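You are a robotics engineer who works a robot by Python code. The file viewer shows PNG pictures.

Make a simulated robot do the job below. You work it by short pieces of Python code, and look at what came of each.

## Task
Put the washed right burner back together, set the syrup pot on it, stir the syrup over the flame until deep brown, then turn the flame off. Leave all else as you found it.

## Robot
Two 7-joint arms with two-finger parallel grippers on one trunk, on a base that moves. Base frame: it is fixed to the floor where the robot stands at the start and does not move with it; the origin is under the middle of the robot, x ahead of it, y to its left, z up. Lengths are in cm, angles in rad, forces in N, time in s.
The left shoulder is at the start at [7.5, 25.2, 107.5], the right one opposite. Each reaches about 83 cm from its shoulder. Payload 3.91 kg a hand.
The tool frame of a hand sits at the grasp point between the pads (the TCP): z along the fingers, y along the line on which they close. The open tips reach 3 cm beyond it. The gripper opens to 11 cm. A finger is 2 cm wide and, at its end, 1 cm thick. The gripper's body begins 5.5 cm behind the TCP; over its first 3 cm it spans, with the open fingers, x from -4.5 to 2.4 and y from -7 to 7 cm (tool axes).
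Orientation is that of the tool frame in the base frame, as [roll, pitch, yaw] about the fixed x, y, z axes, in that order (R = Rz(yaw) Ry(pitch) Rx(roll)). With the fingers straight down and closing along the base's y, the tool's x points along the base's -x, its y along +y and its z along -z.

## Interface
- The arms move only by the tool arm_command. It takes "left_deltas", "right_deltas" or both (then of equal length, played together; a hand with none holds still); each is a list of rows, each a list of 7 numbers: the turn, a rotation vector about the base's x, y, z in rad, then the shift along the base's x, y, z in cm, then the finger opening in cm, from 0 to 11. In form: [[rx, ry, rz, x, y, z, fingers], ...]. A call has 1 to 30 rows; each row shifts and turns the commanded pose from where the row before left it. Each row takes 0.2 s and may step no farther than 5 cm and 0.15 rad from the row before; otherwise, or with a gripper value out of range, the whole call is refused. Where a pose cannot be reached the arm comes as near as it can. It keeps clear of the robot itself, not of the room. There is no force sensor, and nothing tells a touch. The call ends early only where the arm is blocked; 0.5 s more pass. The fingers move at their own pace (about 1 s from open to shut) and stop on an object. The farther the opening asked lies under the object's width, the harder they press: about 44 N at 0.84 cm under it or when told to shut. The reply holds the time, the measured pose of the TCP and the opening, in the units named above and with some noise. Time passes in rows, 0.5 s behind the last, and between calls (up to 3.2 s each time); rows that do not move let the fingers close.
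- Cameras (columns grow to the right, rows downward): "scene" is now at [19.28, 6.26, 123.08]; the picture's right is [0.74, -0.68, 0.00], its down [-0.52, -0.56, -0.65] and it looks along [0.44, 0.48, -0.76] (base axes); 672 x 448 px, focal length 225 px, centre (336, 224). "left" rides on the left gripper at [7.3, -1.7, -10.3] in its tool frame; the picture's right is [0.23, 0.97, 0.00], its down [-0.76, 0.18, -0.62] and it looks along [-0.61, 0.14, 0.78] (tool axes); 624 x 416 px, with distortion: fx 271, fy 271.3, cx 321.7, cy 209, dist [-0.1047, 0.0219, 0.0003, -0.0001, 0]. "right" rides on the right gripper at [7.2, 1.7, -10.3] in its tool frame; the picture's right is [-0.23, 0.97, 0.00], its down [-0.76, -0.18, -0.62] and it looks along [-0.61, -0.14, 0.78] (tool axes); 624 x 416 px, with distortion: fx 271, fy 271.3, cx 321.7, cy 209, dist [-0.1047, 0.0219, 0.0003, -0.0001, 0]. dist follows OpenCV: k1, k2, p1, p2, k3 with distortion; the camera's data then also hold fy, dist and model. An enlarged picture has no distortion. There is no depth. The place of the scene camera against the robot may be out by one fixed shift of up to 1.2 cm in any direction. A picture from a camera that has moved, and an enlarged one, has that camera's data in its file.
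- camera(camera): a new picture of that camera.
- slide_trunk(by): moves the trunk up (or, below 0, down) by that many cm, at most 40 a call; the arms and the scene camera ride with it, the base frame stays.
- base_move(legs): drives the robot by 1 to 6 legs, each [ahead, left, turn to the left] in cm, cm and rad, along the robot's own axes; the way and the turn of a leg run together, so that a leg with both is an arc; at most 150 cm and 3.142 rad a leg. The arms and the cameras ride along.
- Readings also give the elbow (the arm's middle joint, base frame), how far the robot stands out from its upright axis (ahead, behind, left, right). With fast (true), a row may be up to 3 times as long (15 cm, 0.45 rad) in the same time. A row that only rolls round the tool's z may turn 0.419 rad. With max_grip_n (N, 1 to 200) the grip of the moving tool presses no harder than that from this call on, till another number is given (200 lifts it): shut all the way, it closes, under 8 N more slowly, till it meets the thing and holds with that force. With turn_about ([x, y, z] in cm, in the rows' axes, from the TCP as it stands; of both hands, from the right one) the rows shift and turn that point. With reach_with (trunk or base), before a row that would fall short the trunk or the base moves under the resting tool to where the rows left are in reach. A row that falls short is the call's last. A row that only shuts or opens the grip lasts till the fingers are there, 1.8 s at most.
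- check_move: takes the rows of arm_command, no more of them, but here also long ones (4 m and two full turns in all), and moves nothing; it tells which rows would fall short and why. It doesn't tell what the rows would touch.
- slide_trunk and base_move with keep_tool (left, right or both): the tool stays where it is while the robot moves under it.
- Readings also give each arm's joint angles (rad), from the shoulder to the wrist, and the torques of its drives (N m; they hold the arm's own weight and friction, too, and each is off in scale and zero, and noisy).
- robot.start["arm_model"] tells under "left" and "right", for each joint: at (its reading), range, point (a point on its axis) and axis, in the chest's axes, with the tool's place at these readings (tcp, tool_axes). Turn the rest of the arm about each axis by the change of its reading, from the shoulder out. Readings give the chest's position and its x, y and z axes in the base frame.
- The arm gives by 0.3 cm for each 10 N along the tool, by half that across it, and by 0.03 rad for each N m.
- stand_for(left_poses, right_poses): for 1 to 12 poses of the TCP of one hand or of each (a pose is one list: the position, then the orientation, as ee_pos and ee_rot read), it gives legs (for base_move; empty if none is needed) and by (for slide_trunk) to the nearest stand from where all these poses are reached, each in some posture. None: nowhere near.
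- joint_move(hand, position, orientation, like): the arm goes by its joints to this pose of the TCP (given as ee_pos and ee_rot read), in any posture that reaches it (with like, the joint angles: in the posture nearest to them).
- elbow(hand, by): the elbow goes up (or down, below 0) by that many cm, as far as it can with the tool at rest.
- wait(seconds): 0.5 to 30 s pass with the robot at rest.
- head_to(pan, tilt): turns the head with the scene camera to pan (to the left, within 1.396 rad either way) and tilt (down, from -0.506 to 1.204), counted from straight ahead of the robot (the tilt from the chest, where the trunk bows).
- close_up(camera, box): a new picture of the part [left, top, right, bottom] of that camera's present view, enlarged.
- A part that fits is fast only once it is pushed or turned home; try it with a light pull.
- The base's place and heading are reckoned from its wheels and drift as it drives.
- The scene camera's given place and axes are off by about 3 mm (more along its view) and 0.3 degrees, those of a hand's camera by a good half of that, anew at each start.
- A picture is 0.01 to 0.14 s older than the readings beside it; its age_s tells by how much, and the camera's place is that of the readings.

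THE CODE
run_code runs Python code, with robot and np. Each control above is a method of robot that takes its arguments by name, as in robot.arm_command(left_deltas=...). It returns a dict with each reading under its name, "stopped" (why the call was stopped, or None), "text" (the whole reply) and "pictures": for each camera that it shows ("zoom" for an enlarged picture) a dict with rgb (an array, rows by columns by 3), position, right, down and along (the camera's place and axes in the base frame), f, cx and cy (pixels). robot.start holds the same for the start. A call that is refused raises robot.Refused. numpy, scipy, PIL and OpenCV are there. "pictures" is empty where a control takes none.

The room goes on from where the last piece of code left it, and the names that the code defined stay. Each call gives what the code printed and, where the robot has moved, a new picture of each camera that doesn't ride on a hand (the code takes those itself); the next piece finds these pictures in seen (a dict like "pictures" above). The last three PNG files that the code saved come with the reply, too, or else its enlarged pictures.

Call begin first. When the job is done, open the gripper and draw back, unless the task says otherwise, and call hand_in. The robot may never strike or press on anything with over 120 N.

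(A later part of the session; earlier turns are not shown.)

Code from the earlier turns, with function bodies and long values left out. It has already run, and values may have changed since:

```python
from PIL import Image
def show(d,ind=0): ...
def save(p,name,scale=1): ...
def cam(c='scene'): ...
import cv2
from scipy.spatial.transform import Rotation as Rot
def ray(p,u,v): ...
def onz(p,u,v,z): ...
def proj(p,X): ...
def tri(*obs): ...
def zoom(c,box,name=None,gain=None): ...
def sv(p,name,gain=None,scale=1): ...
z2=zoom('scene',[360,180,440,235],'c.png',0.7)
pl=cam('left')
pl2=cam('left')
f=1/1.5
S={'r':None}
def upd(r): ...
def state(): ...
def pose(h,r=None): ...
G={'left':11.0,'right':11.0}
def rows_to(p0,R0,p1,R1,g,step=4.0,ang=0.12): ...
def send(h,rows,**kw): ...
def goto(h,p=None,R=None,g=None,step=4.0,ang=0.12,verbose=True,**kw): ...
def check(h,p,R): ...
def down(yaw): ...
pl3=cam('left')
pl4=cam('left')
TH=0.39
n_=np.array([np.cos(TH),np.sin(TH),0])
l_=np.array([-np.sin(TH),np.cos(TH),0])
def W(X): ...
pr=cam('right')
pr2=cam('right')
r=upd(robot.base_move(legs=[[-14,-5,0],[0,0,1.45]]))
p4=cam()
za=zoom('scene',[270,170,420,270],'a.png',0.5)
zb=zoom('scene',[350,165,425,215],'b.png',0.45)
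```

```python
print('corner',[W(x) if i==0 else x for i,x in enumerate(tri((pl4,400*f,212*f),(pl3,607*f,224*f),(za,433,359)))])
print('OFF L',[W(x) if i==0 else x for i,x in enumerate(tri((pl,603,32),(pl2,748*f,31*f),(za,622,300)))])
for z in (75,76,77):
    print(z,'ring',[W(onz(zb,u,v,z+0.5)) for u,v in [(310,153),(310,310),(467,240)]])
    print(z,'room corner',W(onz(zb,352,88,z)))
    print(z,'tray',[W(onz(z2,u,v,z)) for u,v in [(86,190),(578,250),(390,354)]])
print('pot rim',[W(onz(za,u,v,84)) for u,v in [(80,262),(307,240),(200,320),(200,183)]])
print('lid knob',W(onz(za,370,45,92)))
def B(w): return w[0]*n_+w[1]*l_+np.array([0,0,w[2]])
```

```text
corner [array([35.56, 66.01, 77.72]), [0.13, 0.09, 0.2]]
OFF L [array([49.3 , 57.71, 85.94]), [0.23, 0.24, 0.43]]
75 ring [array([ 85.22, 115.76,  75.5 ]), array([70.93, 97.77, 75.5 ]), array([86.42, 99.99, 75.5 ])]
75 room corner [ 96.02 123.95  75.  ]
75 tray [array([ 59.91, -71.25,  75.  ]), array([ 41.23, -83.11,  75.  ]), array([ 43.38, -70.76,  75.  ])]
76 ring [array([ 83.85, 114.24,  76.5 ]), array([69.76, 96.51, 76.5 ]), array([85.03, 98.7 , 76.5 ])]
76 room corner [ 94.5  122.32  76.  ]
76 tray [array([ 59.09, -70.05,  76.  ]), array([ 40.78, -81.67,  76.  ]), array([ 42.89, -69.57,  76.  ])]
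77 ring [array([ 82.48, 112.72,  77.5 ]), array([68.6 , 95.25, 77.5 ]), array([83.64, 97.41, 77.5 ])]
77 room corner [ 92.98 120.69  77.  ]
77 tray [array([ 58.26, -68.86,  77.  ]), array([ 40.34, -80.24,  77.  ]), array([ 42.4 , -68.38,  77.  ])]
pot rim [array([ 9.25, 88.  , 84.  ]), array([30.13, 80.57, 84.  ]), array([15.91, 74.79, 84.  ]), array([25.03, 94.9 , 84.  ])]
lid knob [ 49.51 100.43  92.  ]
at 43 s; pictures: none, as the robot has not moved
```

```python
def bpose(): return np.array(S['r']['robot x, y, heading'],float)
def base_to(wx,wy,hd,turn_first=True,**kw):
    x,y,h=bpose(); T=B([wx,wy,0])[:2]; d=T-[x,y]
    dh=(hd-h+np.pi)%(2*np.pi)-np.pi
    hh=hd if turn_first else h
    a=d@[np.cos(hh),np.sin(hh)]; l=d@[-np.sin(hh),np.cos(hh)]
    legs=[]
    if abs(dh)>0.005 and turn_first: legs.append([0,0,float(dh)])
    if np.hypot(a,l)>0.3: legs.append([float(a),float(l),0])
    if abs(dh)>0.005 and not turn_first: legs.append([0,0,float(dh)])
    r=upd(robot.base_move(legs=legs,**kw))
    b=bpose(); print('base W',W(np.array([b[0],b[1],0]))[:2],'hd',b[2],'t',r['t'])
    return r
base_to(-3,20,TH)
r=upd(robot.slide_trunk(by=-12))
print(r['text'])
robot.head_to(pan=0.15,tilt=0.55)
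p5=cam(); sv(p5,'a.png',0.7,1.5)
```

```text
base W [-2.69 19.18] hd 0.377 t 48.6
t: 50.6
left_ee_pos: [3.04, 65.22, 105.92]
left_ee_rot: [3.134, 0.001, -2.762]
left_gripper_width: 10.99
left_joint angles: [1.054, 1.827, -0.187, 2.347, 1.993, -1.688, 0.709]
left_joint torques: [5.38, 10.0, 5.48, -2.0, 0.16, 0.03, -0.33]
left_elbow: [-26.5, 72.11, 120.22]
right_ee_pos: [32.53, -9.58, 106.27]
right_ee_rot: [-3.136, -0.003, -2.763]
right_gripper_width: 11.01
right_joint angles: [1.066, 1.845, -0.197, 2.339, 2.007, -1.686, 0.686]
right_joint torques: [4.54, 8.7, 5.45, -2.79, -0.14, -0.02, 0.03]
right_elbow: [15.5, -34.68, 120.52]
trunk travel left (down, up): [-38.5, 12.9]
robot x, y, heading: [-9.78, 16.73, 0.377]
stands out: [35.2, 29.7, 65.2, 65.1]
chest position: [-5.41, 18.79, 112.83]
chest axes: [[0.8186, 0.3244, -0.474], [-0.3683, 0.9297, 0.0003], [0.4408, 0.1744, 0.8805]]
head pan, tilt: [-0.002, 0.649]
at 52 s; pictures: scene, a.png
```

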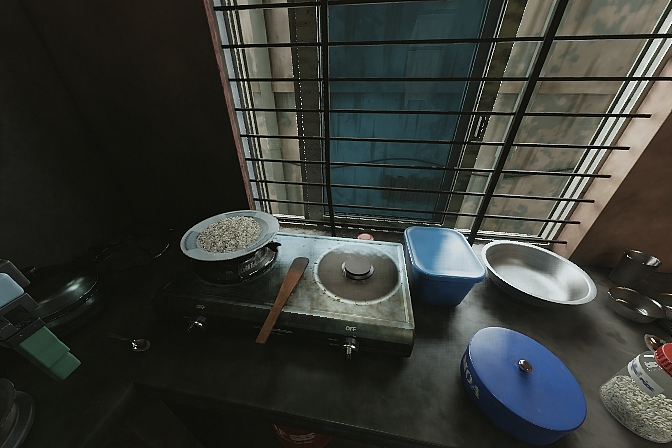

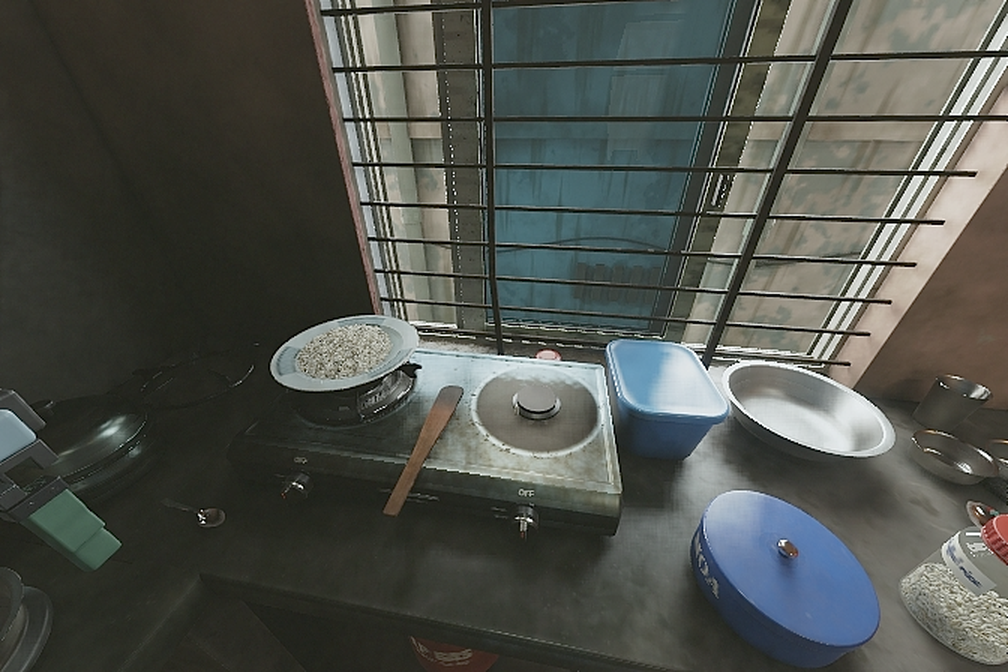

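```python
zw=zoom('scene',[303,235,415,310],'a.png',0.9)
zl=zoom('scene',[183,225,295,300],'b.png',0.5)
zk=zoom('scene',[310,312,395,369],'c.png',0.5)
```

```text
at 52 s; pictures: a.png, b.png, c.png
```

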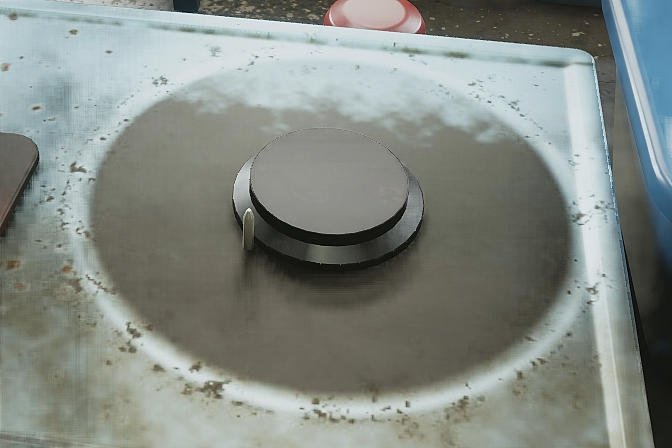

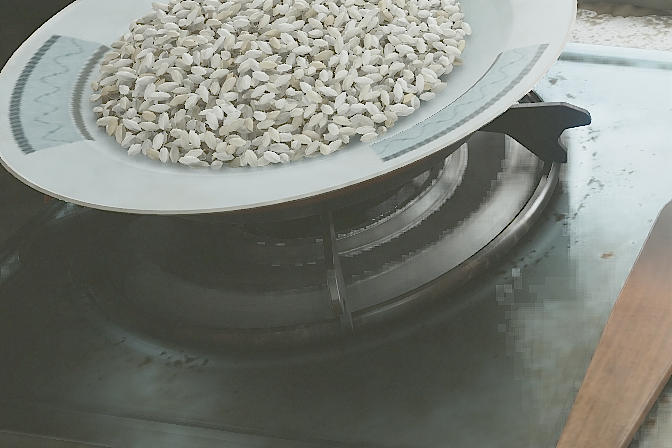

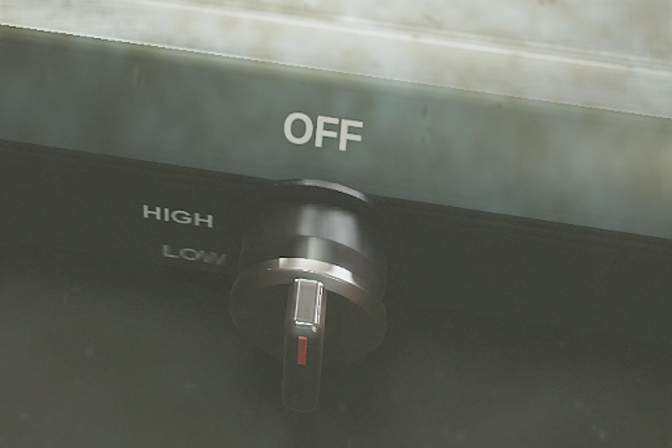

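```python
r=upd(robot.slide_trunk(by=-24,keep_tool='both'))
print(r['text'])
robot.head_to(pan=0.3,tilt=0.2)
p6=cam(); sv(p6,'a.png',0.7,1.5)
print(p6['position'])
```

```text
t: 55.9
left_ee_pos: [3.14, 65.15, 105.86]
left_ee_rot: [3.134, 0.001, -2.762]
left_gripper_width: 10.99
left_joint angles: [1.168, 2.278, 0.307, 1.841, 2.505, -2.014, 0.449]
left_joint torques: [2.43, 9.87, 4.45, -3.46, 0.18, -0.06, -0.29]
left_elbow: [-23.76, 65.23, 109.49]
right_ee_pos: [32.53, -9.54, 106.16]
right_ee_rot: [-3.14, 0.0, -2.764]
right_gripper_width: 11.01
right_joint angles: [1.178, 2.29, 0.29, 1.827, 2.51, -2.016, 0.424]
right_joint torques: [2.3, 9.03, 4.1, -4.73, -0.09, 0.18, 0.07]
right_elbow: [12.4, -27.37, 109.82]
trunk travel left (down, up): [-14.5, 36.9]
robot x, y, heading: [-9.78, 16.73, 0.377]
stands out: [41.7, 32.3, 57.8, 57.6]
chest position: [-0.56, 20.68, 89.43]
chest axes: [[0.6884, 0.2727, -0.6721], [-0.3683, 0.9297, 0.0001], [0.6249, 0.2475, 0.7404]]
head pan, tilt: [0.15, 0.552]
[ 16.58  30.82 108.97]
at 57 s; pictures: scene, a.png
```

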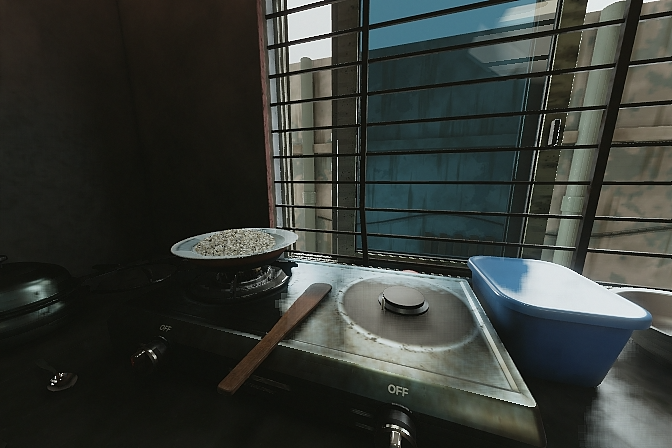

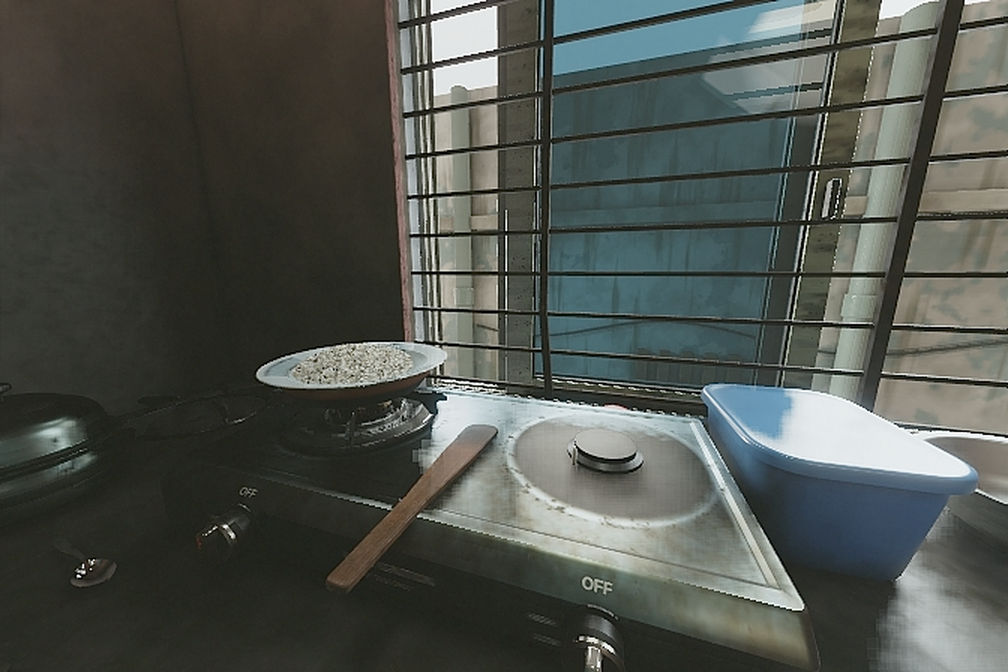

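```python
zl2=zoom('scene',[190,240,302,315],'a.png',0.5)
zw2=zoom('scene',[348,265,460,340],'b.png',0.8)
zk2=zoom('scene',[325,373,437,448],'c.png',0.5)
```

```text
at 57 s; pictures: a.png, b.png, c.png
```

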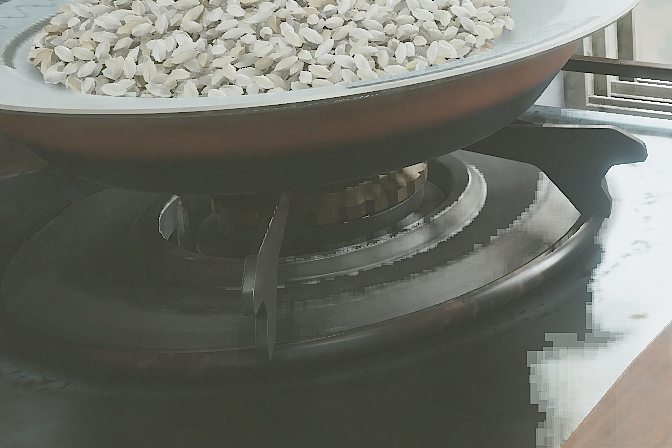

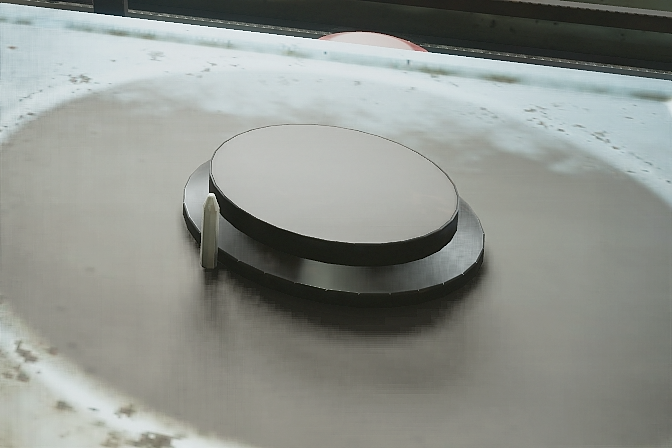

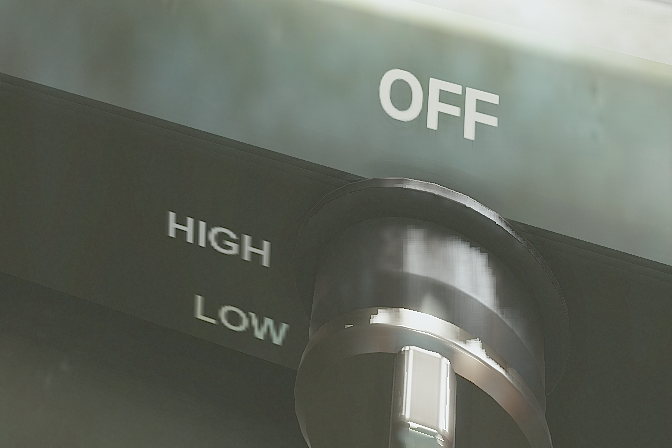

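```python
r=upd(robot.slide_trunk(by=24,keep_tool='both'))
r=upd(robot.slide_trunk(by=8))
base_to(-10,20,TH+1.57,turn_first=False)
robot.head_to(pan=0.0,tilt=0.6)
p7=cam(); sv(p7,'a.png',0.55,1.5)
print(S['r']['text'])
```

```text
base W [-10.13  20.06] hd 1.915 t 67.3
t: 67.3
left_ee_pos: [-64.96, 29.45, 113.82]
left_ee_rot: [3.135, 0.003, -1.222]
left_gripper_width: 10.99
left_joint angles: [0.588, 1.911, -0.021, 2.286, 1.983, -1.546, 0.661]
left_joint torques: [5.34, 12.17, 6.62, -2.15, 0.28, -0.09, -0.36]
left_elbow: [-71.66, -0.5, 132.15]
right_ee_pos: [10.75, 56.62, 114.12]
right_ee_rot: [-3.138, 0.0, -1.222]
right_gripper_width: 11.01
right_joint angles: [0.618, 1.922, -0.045, 2.281, 1.995, -1.55, 0.642]
right_joint torques: [6.35, 10.59, 5.97, -3.23, -0.08, 0.11, 0.04]
right_elbow: [34.67, 37.5, 132.48]
trunk travel left (down, up): [-46.4, 5.0]
robot x, y, heading: [-16.99, 14.7, 1.915]
stands out: [35.1, 28.0, 64.5, 64.4]
chest position: [-17.77, 16.91, 121.53]
chest axes: [[-0.323, 0.8932, -0.313], [-0.9404, -0.3401, 0.0], [-0.1065, 0.2943, 0.9498]]
head pan, tilt: [0.3, 0.199]
at 69 s; pictures: scene, a.png
```

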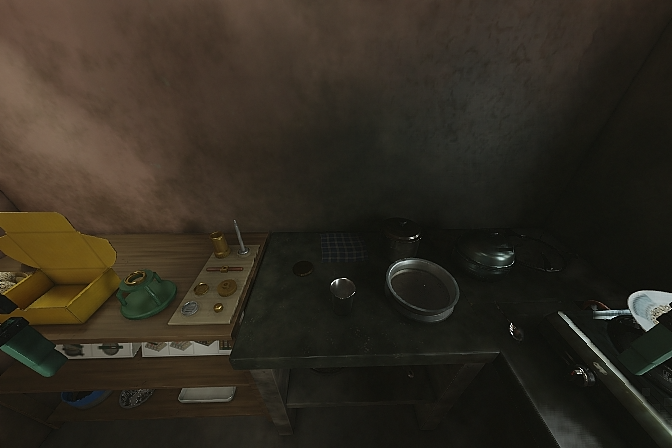

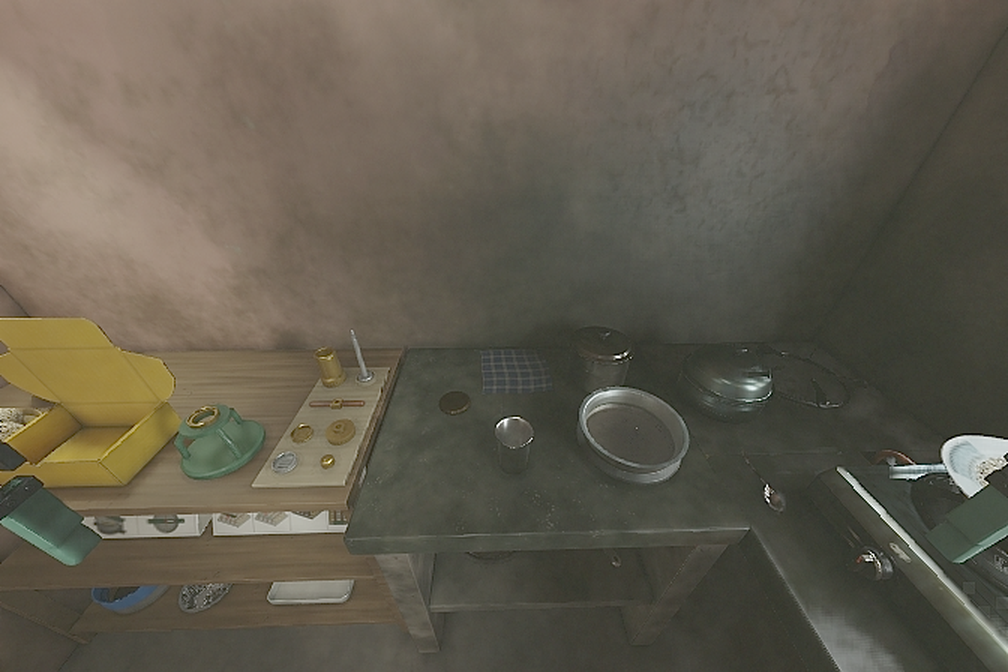

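```python
zd=zoom('scene',[270,245,340,292],'a.png',0.45)
zs=zoom('scene',[290,345,450,420],'b.png',0.45)
zp=zoom('scene',[365,245,485,325],'c.png',0.55)
```

```text
at 69 s; pictures: a.png, b.png, c.png
```

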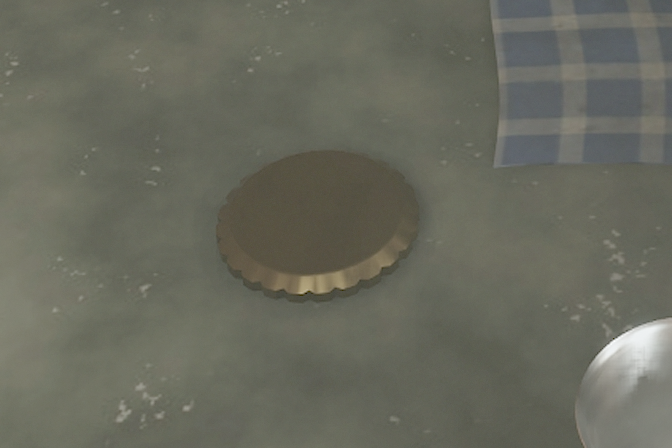

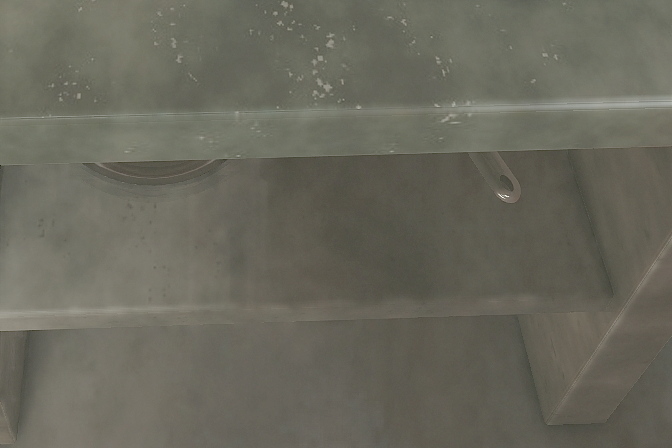

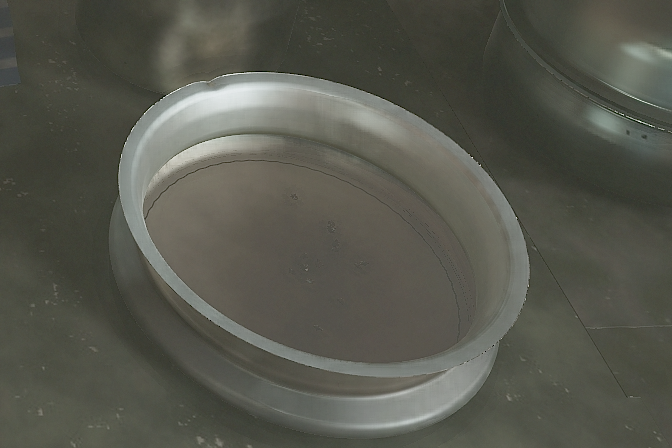

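```python
import time
def fitc(P):
    P=np.array(P)[:,:2]; A=np.c_[2*P,np.ones(len(P))]; s=np.linalg.lstsq(A,(P**2).sum(1),rcond=None)[0]
    c=s[:2]; r=np.sqrt(s[2]+c@c); return c,r,np.abs(np.linalg.norm(P-c,axis=1)-r).max()
def circ(p,pts,z,w=True):
    P=[onz(p,u,v,z) for u,v in pts]
    if w: P=[W(x) for x in P]
    c,r,e=fitc(P); return c,round(r,2),round(e,2)
print('corner',W(onz(p7,500,353,77.5)))
print('cap top',circ(zd,[(232,222),(300,274),(380,252),(412,205),(325,151),(262,170)],78.8))
print('cap out',circ(zd,[(216,235),(300,294),(385,266),(420,215),(245,278)],78.3))
b1=[(250,180),(325,128),(408,185),(335,233),(275,217),(385,215)]
b2=[(211,168),(300,125),(457,200),(370,242),(260,218),(410,150)]
for z in (86,87,88,89): print(z,circ(zw,b1,z),circ(zw2,b2,z))
print('ign tip',W(tri((zw,249,209),(zw2,212,194))[0]),'ign base',W(tri((zw,248,249),(zw2,209,268))[0]))
q1=[(80,262),(307,240),(200,320),(200,183),(120,303),(280,290)]
q2=[(119,180),(250,72),(529,275),(400,376),(220,325),(430,125)]
for z in (83,84,85,86,87): print(z,circ(za,q1,z),circ(zp,q2,z))
```

```text
corner [35.75 65.59 77.5 ]
cap top (array([-18.96,  98.55]), np.float64(3.44), np.float64(0.11))
cap out (array([-19.18,  98.68]), np.float64(4.01), np.float64(0.08))
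86 (array([69.5 , 21.24]), np.float64(3.8), np.float64(0.16)) (array([70.75, 20.99]), np.float64(3.9), np.float64(0.06))
87 (array([68.38, 21.23]), np.float64(3.72), np.float64(0.16)) (array([68.85, 21.04]), np.float64(3.73), np.float64(0.06))
88 (array([67.26, 21.22]), np.float64(3.63), np.float64(0.15)) (array([66.95, 21.09]), np.float64(3.56), np.float64(0.05))
89 (array([66.13, 21.2 ]), np.float64(3.55), np.float64(0.15)) (array([65.05, 21.14]), np.float64(3.39), np.float64(0.05))
ign tip [64.17 24.53 88.46] ign base [63.98 24.51 86.16]
83 (array([20.55, 86.39]), np.float64(11.18), np.float64(0.3)) (array([20.63, 86.06]), np.float64(11.25), np.float64(0.07))
84 (array([20.07, 85.16]), np.float64(11.0), np.float64(0.29)) (array([20.1 , 85.21]), np.float64(11.05), np.float64(0.07))
85 (array([19.58, 83.93]), np.float64(10.81), np.float64(0.29)) (array([19.58, 84.35]), np.float64(10.86), np.float64(0.07))
86 (array([19.1, 82.7]), np.float64(10.63), np.float64(0.28)) (array([19.05, 83.49]), np.float64(10.66), np.float64(0.07))
87 (array([18.61, 81.47]), np.float64(10.45), np.float64(0.28)) (array([18.52, 82.64]), np.float64(10.46), np.float64(0.06))
at 69 s; pictures: none, as the robot has not moved
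```

```python
print('cabinet',W(onz(pr,552*f,290*f,0)),W(onz(pr,392*f,362*f,0)))
base_to(-10,0,TH+1.57)
base_to(-4,-52,TH)
robot.head_to(pan=-0.4,tilt=0.65)
p8=cam(); sv(p8,'a.png',0.7,1.5)
print(S['r']['text'])
```

```text
cabinet [ -15.94 -143.2     0.  ] [ -95.97 -141.3     0.  ]
base W [-9.94 -0.29] hd 1.963 t 71.2
base W [ -2.34 -53.17] hd 0.432 t 80.5
t: 80.5
left_ee_pos: [28.9, -1.54, 113.89]
left_ee_rot: [3.138, 0.002, -2.71]
left_gripper_width: 10.99
left_joint angles: [0.588, 1.913, -0.021, 2.285, 1.983, -1.546, 0.661]
left_joint torques: [5.9, 11.2, 6.58, -2.38, 0.17, -0.04, -0.31]
left_elbow: [-1.9, 2.69, 132.23]
right_ee_pos: [62.14, -74.7, 114.17]
right_ee_rot: [-3.139, 0.001, -2.711]
right_gripper_width: 11.01
right_joint angles: [0.62, 1.92, -0.047, 2.281, 1.995, -1.55, 0.642]
right_joint torques: [5.52, 11.47, 6.44, -3.36, -0.04, 0.09, 0.04]
right_elbow: [45.08, -100.49, 132.26]
trunk travel left (down, up): [-46.4, 5.0]
robot x, y, heading: [18.05, -50.07, 0.432]
stands out: [35.2, 28.0, 64.5, 64.4]
chest position: [20.14, -49.47, 121.54]
chest axes: [[0.8633, 0.3957, -0.3132], [-0.4167, 0.909, 0.0], [0.2847, 0.1305, 0.9497]]
head pan, tilt: [0.0, 0.6]
at 82 s; pictures: scene, a.png
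```

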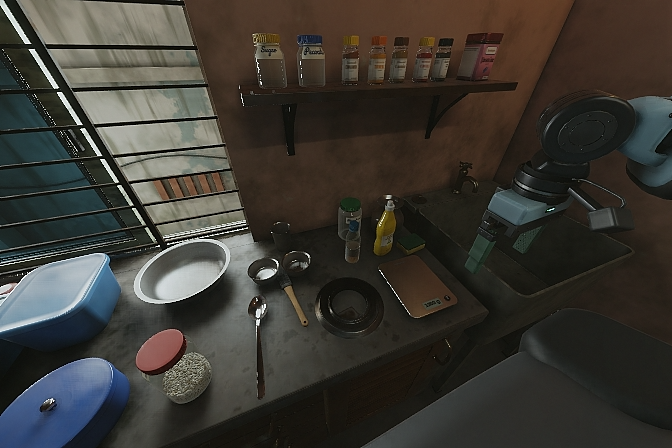

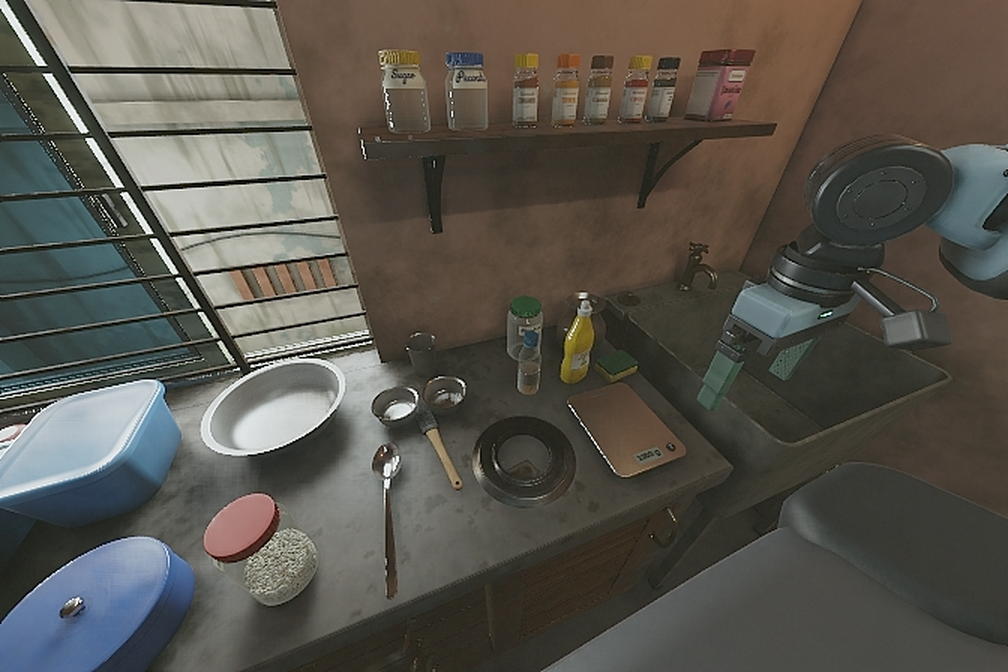

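```python
zt=zoom('scene',[295,270,407,345],'a.png',0.6)
goto('right',B([46,-75,100]),down(TH))
prt=cam('right'); sv(prt,'b.png',0.8,1.5)
print(S['r']['text'])
```

```text
right at [ 70.97 -51.6  100.22] err [-0.09  0.28  0.22] ang err 0.004 g 11.01 t 84.4
t: 84.4
left_ee_pos: [28.87, -1.57, 113.91]
left_ee_rot: [3.138, 0.003, -2.71]
left_gripper_width: 10.99
left_joint angles: [0.599, 1.911, -0.019, 2.285, 1.986, -1.553, 0.663]
left_joint torques: [5.42, 11.38, 6.44, -2.17, 0.2, -0.08, -0.33]
left_elbow: [-1.82, 2.7, 132.16]
right_ee_pos: [70.97, -51.6, 100.22]
right_ee_rot: [3.14, 0.0, -2.748]
right_gripper_width: 11.01
right_joint angles: [-0.75, 2.466, 0.846, 1.847, 1.866, -1.108, 0.995]
right_joint torques: [17.39, 1.73, 6.78, -2.33, -0.06, 0.14, 0.05]
right_elbow: [62.93, -78.58, 131.98]
right joints allow a turn about the tool's z of: [1.92, -4.014]
trunk travel left (down, up): [-46.4, 5.0]
robot x, y, heading: [18.05, -50.08, 0.432]
stands out: [52.6, 28.0, 64.5, 52.2]
chest position: [20.22, -49.52, 121.32]
chest axes: [[0.8622, 0.3953, -0.3168], [-0.4167, 0.909, 0.0001], [0.288, 0.1319, 0.9485]]
head pan, tilt: [-0.4, 0.651]
at 84 s; pictures: scene, a.png, b.png
```

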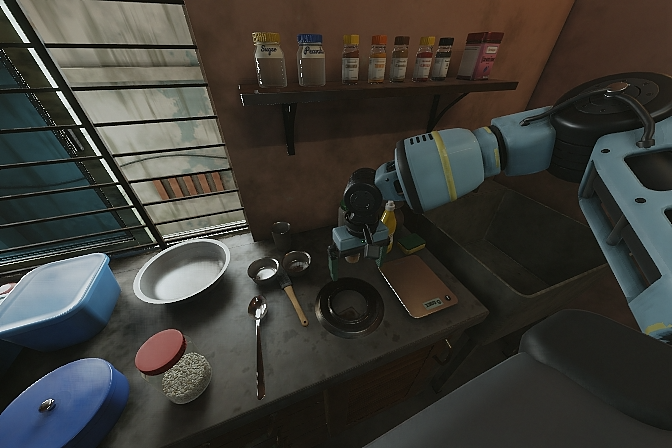

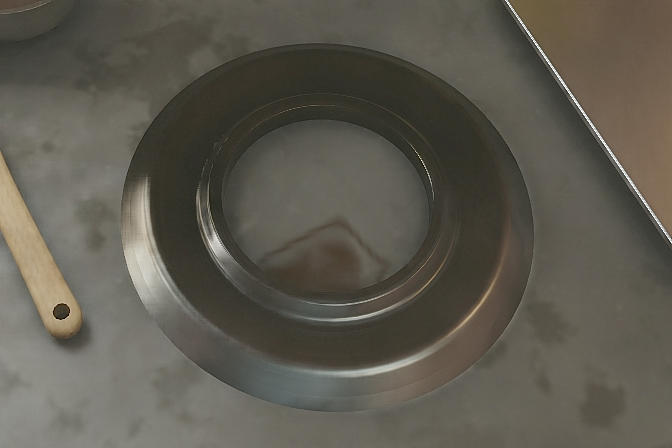

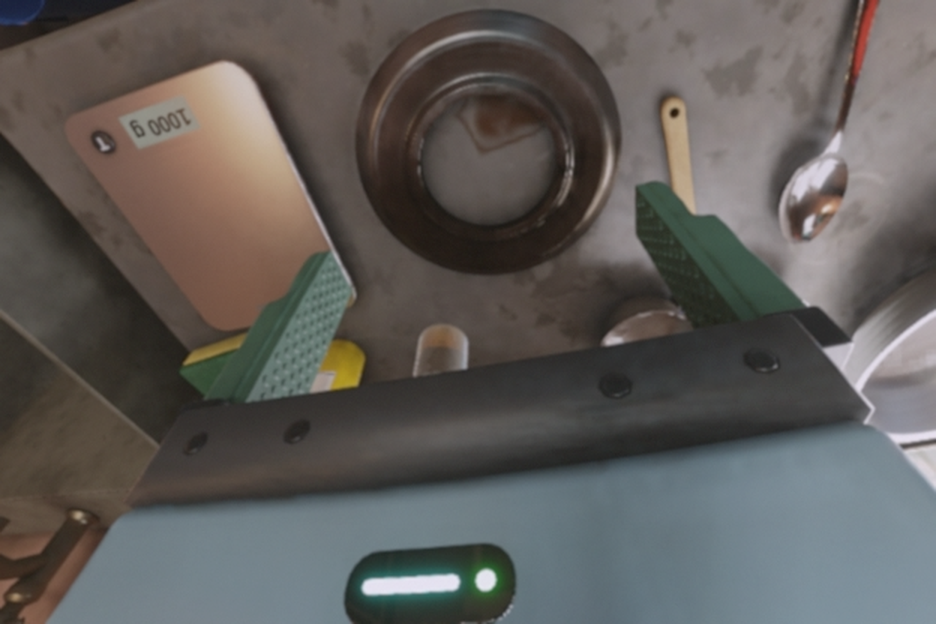

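```python
zt2=zoom('right',[205,0,445,190],'a.png',0.7)
o1=[(121,225),(320,43),(534,240),(340,411),(185,353),(478,118)]
o2=[(u*f,v*f) for u,v in [(356,145),(490,9),(621,140),(490,274),(395,236),(585,50)]]
for z in (76.5,77,77.5,78,78.5): print(z,circ(zt,o1,z),circ(prt,o2,z))
h1=[(221,195),(325,106),(431,205),(330,293),(255,268),(400,262)]
for z in (78.5,79,79.5): print(z,circ(zt,h1,z))
print('hole',W(tri((zt,61,311),(prt,674*f,112*f))[0]))
```

```text
76.5 (array([ 50.83, -74.92]), np.float64(10.67), np.float64(0.27)) (array([ 49.68, -74.96]), np.float64(10.98), np.float64(0.01))
77 (array([ 50.53, -74.77]), np.float64(10.59), np.float64(0.27)) (array([ 49.52, -74.93]), np.float64(10.81), np.float64(0.01))
77.5 (array([ 50.24, -74.63]), np.float64(10.5), np.float64(0.26)) (array([ 49.36, -74.9 ]), np.float64(10.65), np.float64(0.0))
78 (array([ 49.95, -74.48]), np.float64(10.42), np.float64(0.26)) (array([ 49.19, -74.87]), np.float64(10.49), np.float64(0.0))
78.5 (array([ 49.65, -74.34]), np.float64(10.34), np.float64(0.26)) (array([ 49.03, -74.84]), np.float64(10.33), np.float64(0.0))
78.5 (array([ 50.33, -74.6 ]), np.float64(5.38), np.float64(0.16))
79 (array([ 50.03, -74.45]), np.float64(5.34), np.float64(0.16))
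79.5 (array([ 49.73, -74.31]), np.float64(5.29), np.float64(0.16))
hole [ 48.18 -60.49  79.12]
at 84 s; pictures: a.png
```

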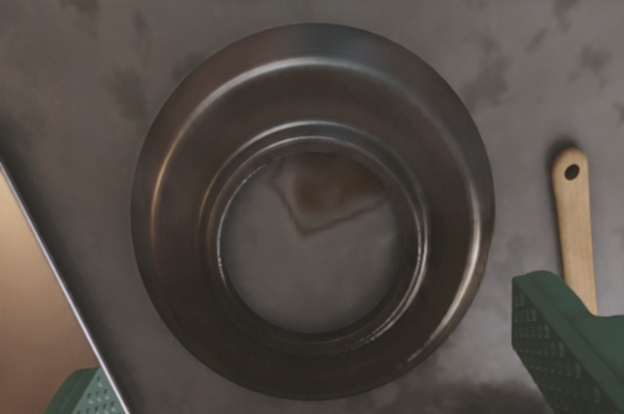

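```python
from scipy.ndimage import map_coordinates, gaussian_filter
from scipy.optimize import least_squares
def cpts(c,r,a):  # c in W
    return np.array([B([c[0]+r*np.cos(t),c[1]+r*np.sin(t),c[2]]) for t in a])
def edges(p,c,r,a,rng=5,sign=0,sig=1.0):
    g=gaussian_filter(p['rgb'].astype(float),(sig,sig,0))
    uv=proj(p,cpts(c,r,a)); uv2=proj(p,cpts(c,r,a+0.01)); uo=proj(p,cpts(c,r+0.1,a))
    t=uv2-uv; t/=np.linalg.norm(t,axis=1)[:,None]; nn=np.c_[t[:,1],-t[:,0]]
    nn*=np.sign(((uo-uv)*nn).sum(1))[:,None]
    s=np.arange(-rng,rng+.01,0.25); out=[]
    H,Wd=g.shape[:2]
    for q,m in zip(uv,nn):
        if not(rng<q[0]<Wd-rng and rng<q[1]<H-rng): continue
        P=q+s[:,None]*m
        v=np.stack([map_coordinates(g[...,k],[P[:,1]-0.5,P[:,0]-0.5],order=1) for k in range(3)],1)
        d=np.gradient(v,axis=0)
        d=np.linalg.norm(d,axis=1) if sign==0 else sign*d.sum(1)
        i=d.argmax()
        if 0<i<len(s)-1: out.append(P[i])
    return np.array(out)
def fit3(views,c,r,fixz=False,fixr=False):
    rays=[[ray(p,u,v) for u,v in pts] for p,pts in views]
    O=np.array([W(o) for rr in rays for o,d in rr]); D=np.array([W(d) for rr in rays for o,d in rr])
    def res(x):
        z=c[2] if fixz else x[2]; rr=r if fixr else x[3]
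        P=O+D*((z-O[:,2])/D[:,2])[:,None]
        return np.hypot(P[:,0]-x[0],P[:,1]-x[1])-rr
    s=least_squares(res,[*c,r],loss='soft_l1',f_scale=0.04)
    x=s.x.copy()
    if fixz: x[2]=c[2]
    if fixr: x[3]=r
    return x[:3],x[3],float(np.median(np.abs(res(s.x))))
def overlay(p,circs=[],pts=[],name='o.png',gain=0.7,scale=2,P3=[]):
    a=(255*(p['rgb']/255.)**gain).astype(np.uint8); a=cv2.resize(a,None,fx=scale,fy=scale,interpolation=cv2.INTER_CUBIC)
    for c,r in circs:
        for q in proj(p,cpts(c,r,np.linspace(0,2*np.pi,72,endpoint=False))):
            if np.abs(q).max()<3000: cv2.circle(a,(int(q[0]*scale),int(q[1]*scale)),1,(255,0,0),-1)
    for q in pts: cv2.circle(a,(int(q[0]*scale),int(q[1]*scale)),1,(0,255,0),-1)
    for X in P3:
        q=proj(p,B(X))[0]; cv2.circle(a,(int(q[0]*scale),int(q[1]*scale)),3,(255,255,0),1)
    Image.fromarray(a).save(name)
def zoom_at(c,Xw,rad,name=None,gain=None):
    p=cam(c); X=B(Xw); q=proj(p,X)[0]; d=(X-p['position'])@p['along']; H,Wd=p['rgb'].shape[:2]
    hh=min(rad*p['f']/d,H/2); ww=hh*1.5
    u=np.clip(q[0],ww,Wd-ww); v=np.clip(q[1],hh,H-hh)
    return zoom(c,[u-ww,v-hh,u+ww,v+hh],name,gain)
def Rtilt(yaw,tilt): # fingers tilted forward (along yaw) by tilt
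    return Rot.from_euler('z',yaw)*Rot.from_euler('y',-tilt)*down(0)
goto('right',B([30,-75,88]),Rtilt(TH,0.5))
zt3=zoom_at('right',[49.3,-74.9,78],10,'b.png',0.7)
sv(cam('right'),'a.png',0.7)
```

```text
right at [ 57.83 -57.4   88.7 ] err [1.57 0.56 0.7 ] ang err 0.043 g 11.01 t 86.0
at 86 s; pictures: scene, b.png, a.png
```

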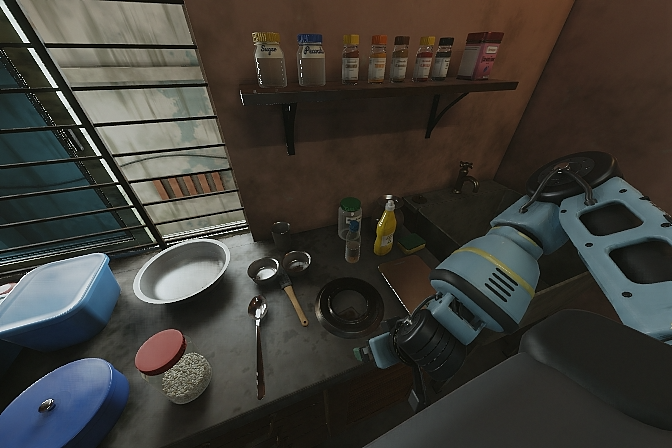

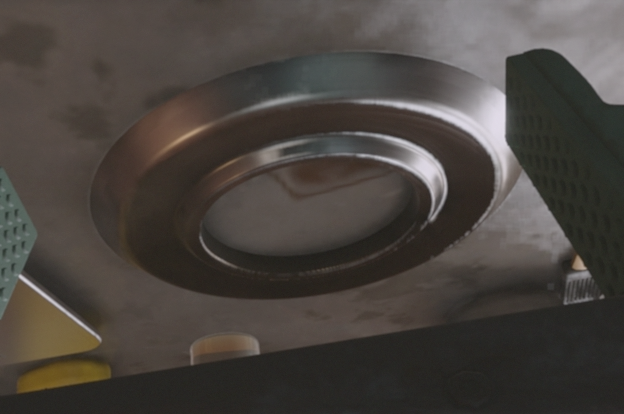

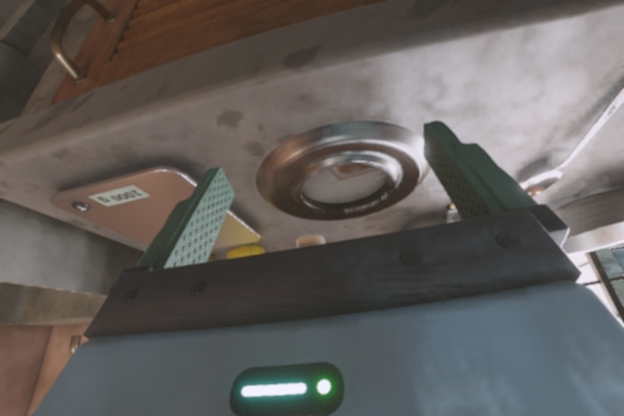

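```python
print(S['r']['text'][:400])
oa=[(130,205),(310,22),(495,210),(315,400),(185,345),(445,80),(180,78)]
ob=[(89,205),(120,138),(220,78),(350,51),(450,70),(500,105)]
c,r,e=fit3([(zt2,oa),(zt3,ob)],[49.3,-74.9,77.5],10.6); print('outer',c,r,e)
ha=[(220,250),(312,152),(413,245),(318,342)]
hb=[(201,228),(240,183),(330,157),(400,173),(422,200)]
print('hole top',fit3([(zt2,ha),(zt3,hb)],[49.3,-74.9,78.5],5.3))
hbot=[(220,245),(280,256),(350,245),(395,220)]
for z in (77,77.5,78): print('hole bottom',z,[np.hypot(*(W(onz(zt3,u,v,z))[:2]-c[:2])) for u,v in hbot])
for z in (78,78.5,79): print('shoulder',z,[np.hypot(*(W(onz(zt3,u,v,z))[:2]-c[:2])) for u,v in [(330,100),(200,130),(480,140),(280,298)]],[np.hypot(*(W(onz(zt2,u,v,z))[:2]-c[:2])) for u,v in [(310,62),(155,200),(478,250)]])
overlay(zt3,[(c,r),([c[0],c[1],c[2]+1.2],5.3),([c[0],c[1],c[2]],5.3)],name='a.png')
```

```text
t: 86.0
left_ee_pos: [28.88, -1.56, 113.92]
left_ee_rot: [3.138, 0.003, -2.71]
left_gripper_width: 10.99
left_joint angles: [0.599, 1.913, -0.021, 2.285, 1.988, -1.552, 0.661]
left_joint torques: [5.06, 11.85, 6.22, -2.18, 0.11, 0.01, -0.28]
left_elbow: [-1.62, 2.82, 132.12]
right_ee_pos: [57.83, -57.4, 88.7]
right_ee_rot: [3.138, 0.458, -2.76]
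right_gripper_width: 11.01
right_joint angles: [-1.06
outer [ 49.24 -74.94  77.8 ] 10.61176045942398 0.02848183346708666
hole top (array([ 49.46, -74.82,  78.57]), np.float64(5.497149119329265), 0.026748449803708496)
hole bottom 77 [np.float64(6.3729683963839605), np.float64(6.670308945722721), np.float64(6.795090254025708), np.float64(6.402152983358578)]
hole bottom 77.5 [np.float64(5.749536235143717), np.float64(5.710824306530913), np.float64(5.839649792578113), np.float64(5.71257863682839)]
hole bottom 78 [np.float64(5.218727504695991), np.float64(4.7658924349631535), np.float64(4.900805209308357), np.float64(5.104960113949774)]
shoulder 78 [np.float64(8.371755168288534), np.float64(8.683262479410924), np.float64(8.809754890186365), np.float64(10.654284241421717)] [np.float64(9.067115398931708), np.float64(9.211933412859002), np.float64(9.846123007614382)]
shoulder 78.5 [np.float64(8.970455273139113), np.float64(9.21253669676693), np.float64(8.940624170262879), np.float64(9.501774404552949)] [np.float64(9.09159980436954), np.float64(9.126131582062678), np.float64(9.690542005063634)]
shoulder 79 [np.float64(9.571740902644205), np.float64(9.754757425181253), np.float64(9.138176875069966), np.float64(8.355162554872138)] [np.float64(9.116085185065872), np.float64(9.043016658115224), np.float64(9.537848782820939)]
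at 86 s; pictures: a.png
```

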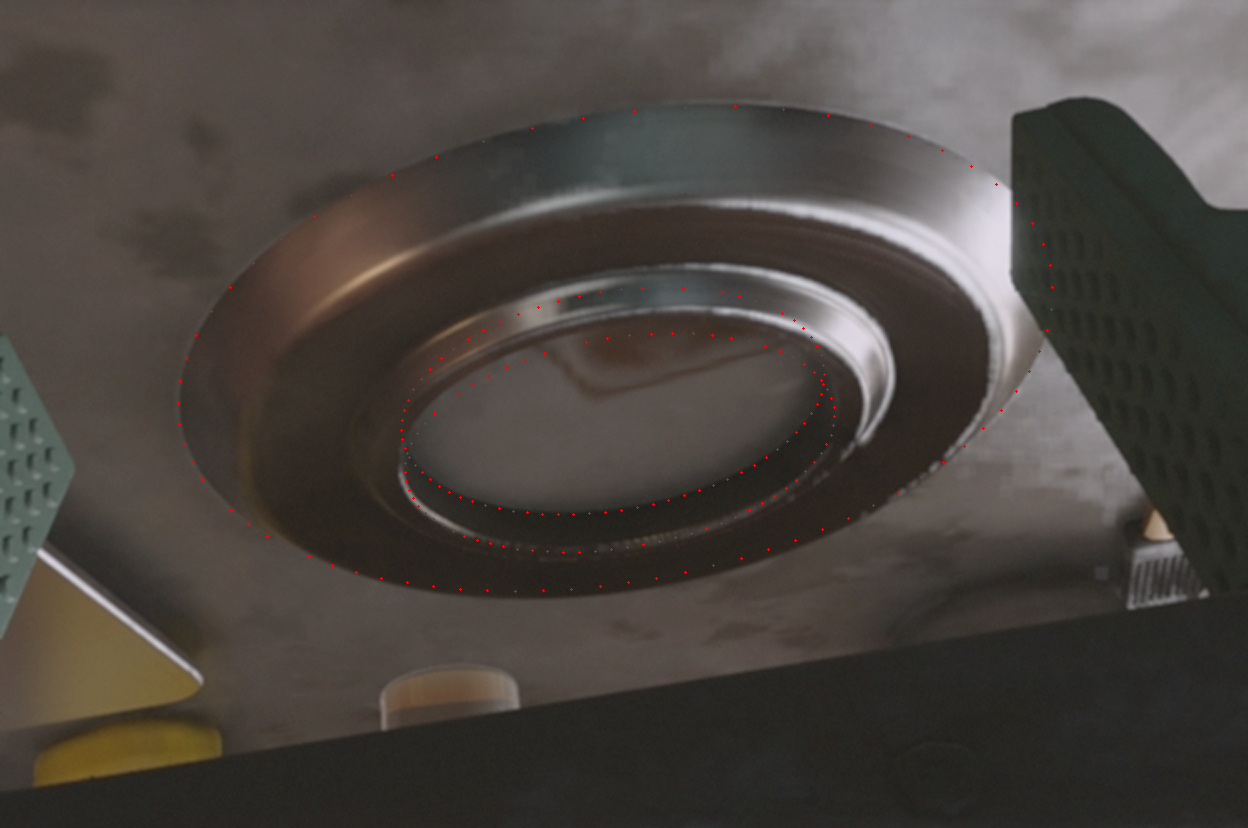

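```python
TR=np.array([49.25,-74.93,77.8])
goto('right',B([40,-75,92]),down(TH),g=6.5)
goto('right',B([TR[0],TR[1],85]),down(TH))
goto('right',B([TR[0],TR[1],85]),down(TH))
p=cam('right'); overlay(p,[(TR,10.6),(TR+[0,0,1.25],5.3)],name='a.png')
z=zoom_at('scene',TR+[0,0,3],12,'b.png',0.6)
```

```text
right at [ 65.25 -54.5   92.09] err [-0.26 -0.34  0.09] ang err 0.006 g 6.49 t 87.9
right at [ 74.   -50.54  85.03] err [-0.04  0.04  0.03] ang err 0.009 g 6.49 t 89.0
right at [ 74.07 -50.68  84.89] err [ 0.03 -0.1  -0.11] ang err 0.009 g 6.49 t 89.5
at 90 s; pictures: scene, a.png, b.png
```

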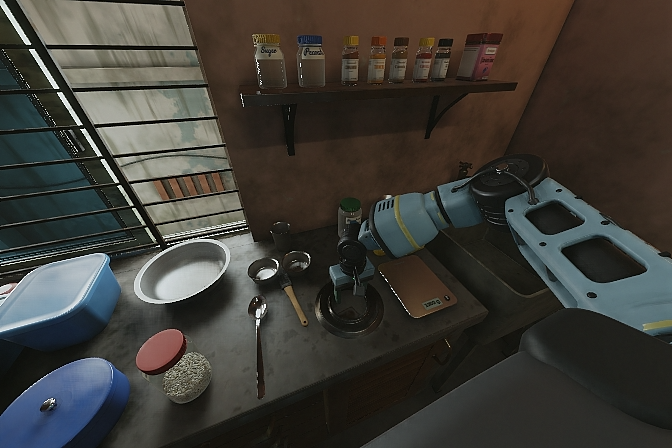

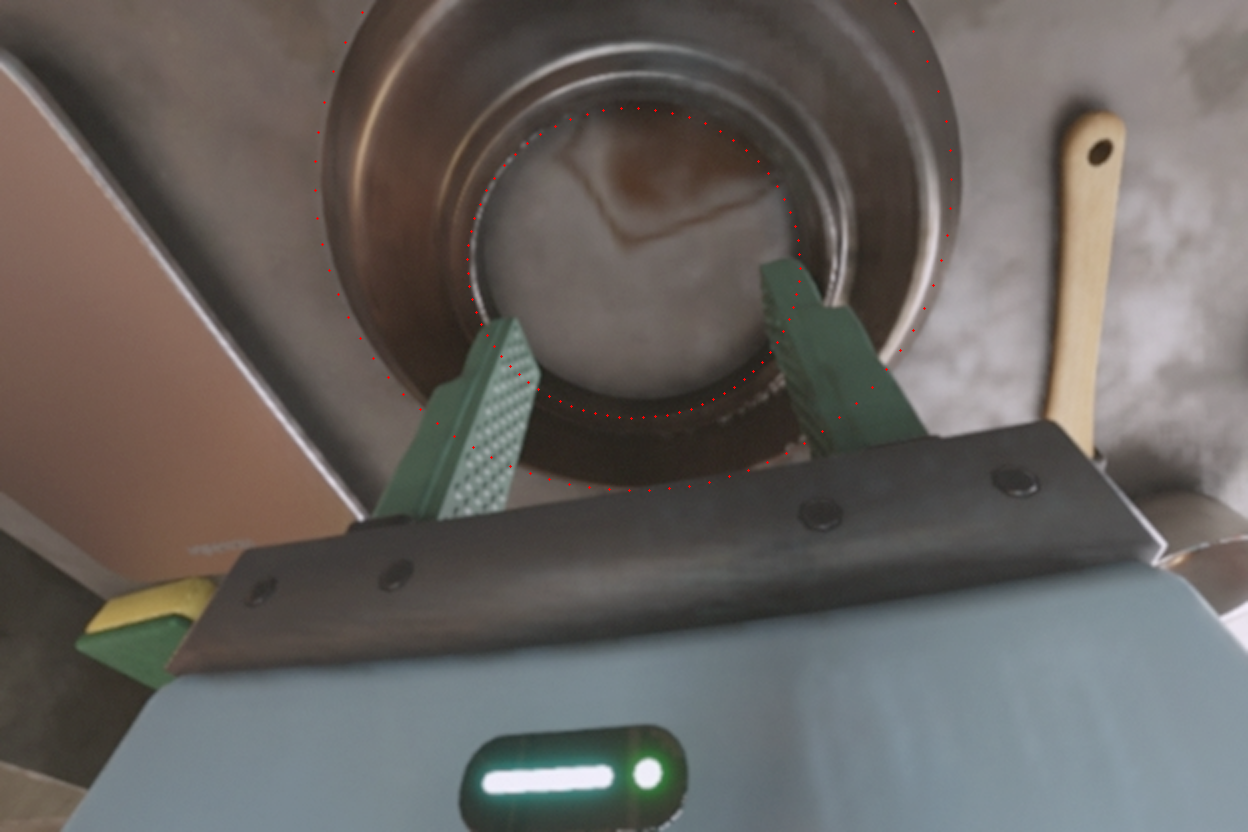

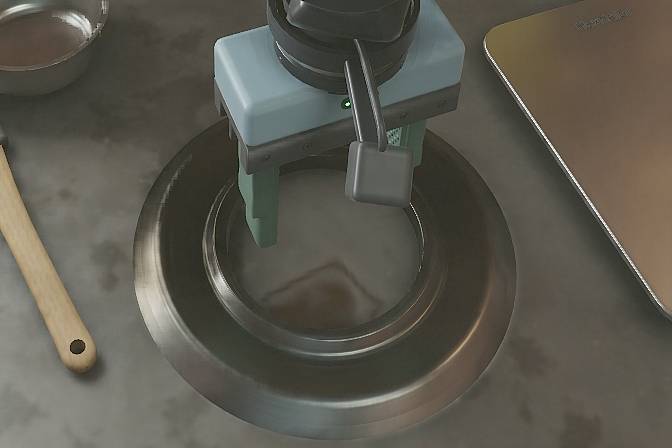

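```python
def tool_pts(h,pts):
    p0,R0=pose(h); return [W(p0+R0.apply(q)) for q in pts]
o3=[(u/2,v/2) for u,v in [(322,170),(372,0),(908,0),(962,170),(920,320),(630,486),(370,348)]]
print(fit3([(p,o3),(zt2,oa),(zt3,ob)],TR,10.6)); print(circ(p,o3,77.8))
TR=np.array([49.15,-74.75,77.8])
goto('right',B([TR[0],TR[1],82.5]),down(TH),step=2)
goto('right',B([TR[0],TR[1],81.05]),down(TH),step=0.7)
print(S['r']['right_joint torques'])
G['right']=9.6
r=send('right',[[0]*6+[9.6]]*4,max_grip_n=30)
print(r['right_gripper_width'],r['right_joint torques'])
p=cam('right'); g=r['right_gripper_width']
overlay(p,[(TR,10.6),(TR+[0,0,1.25],5.3)],name='a.png',P3=tool_pts('right',[[a,b*g/2,3] for a in (-1,1) for b in (-1,1)]))
z=zoom_at('scene',TR+[0,0,3],12,'b.png',0.6)
```

```text
(array([ 49.23, -74.86,  77.76]), np.float64(10.600972586422005), 0.05796571432529607)
(array([ 49.08, -74.69]), np.float64(10.57), np.float64(0.14))
right at [ 73.91 -50.69  84.56] err [ 0.03 -0.24  2.06] ang err 0.009 g 6.49 t 90.1
right at [ 73.9  -50.72  84.44] err [ 0.02 -0.27  3.39] ang err 0.009 g 6.49 t 90.6
[19.0, 0.85, 6.27, -1.67, -0.12, 0.18, 0.05]
9.61 [19.37, 0.26, 6.25, -1.43, -0.05, 0.12, 0.05]
at 92 s; pictures: scene, a.png, b.png
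```

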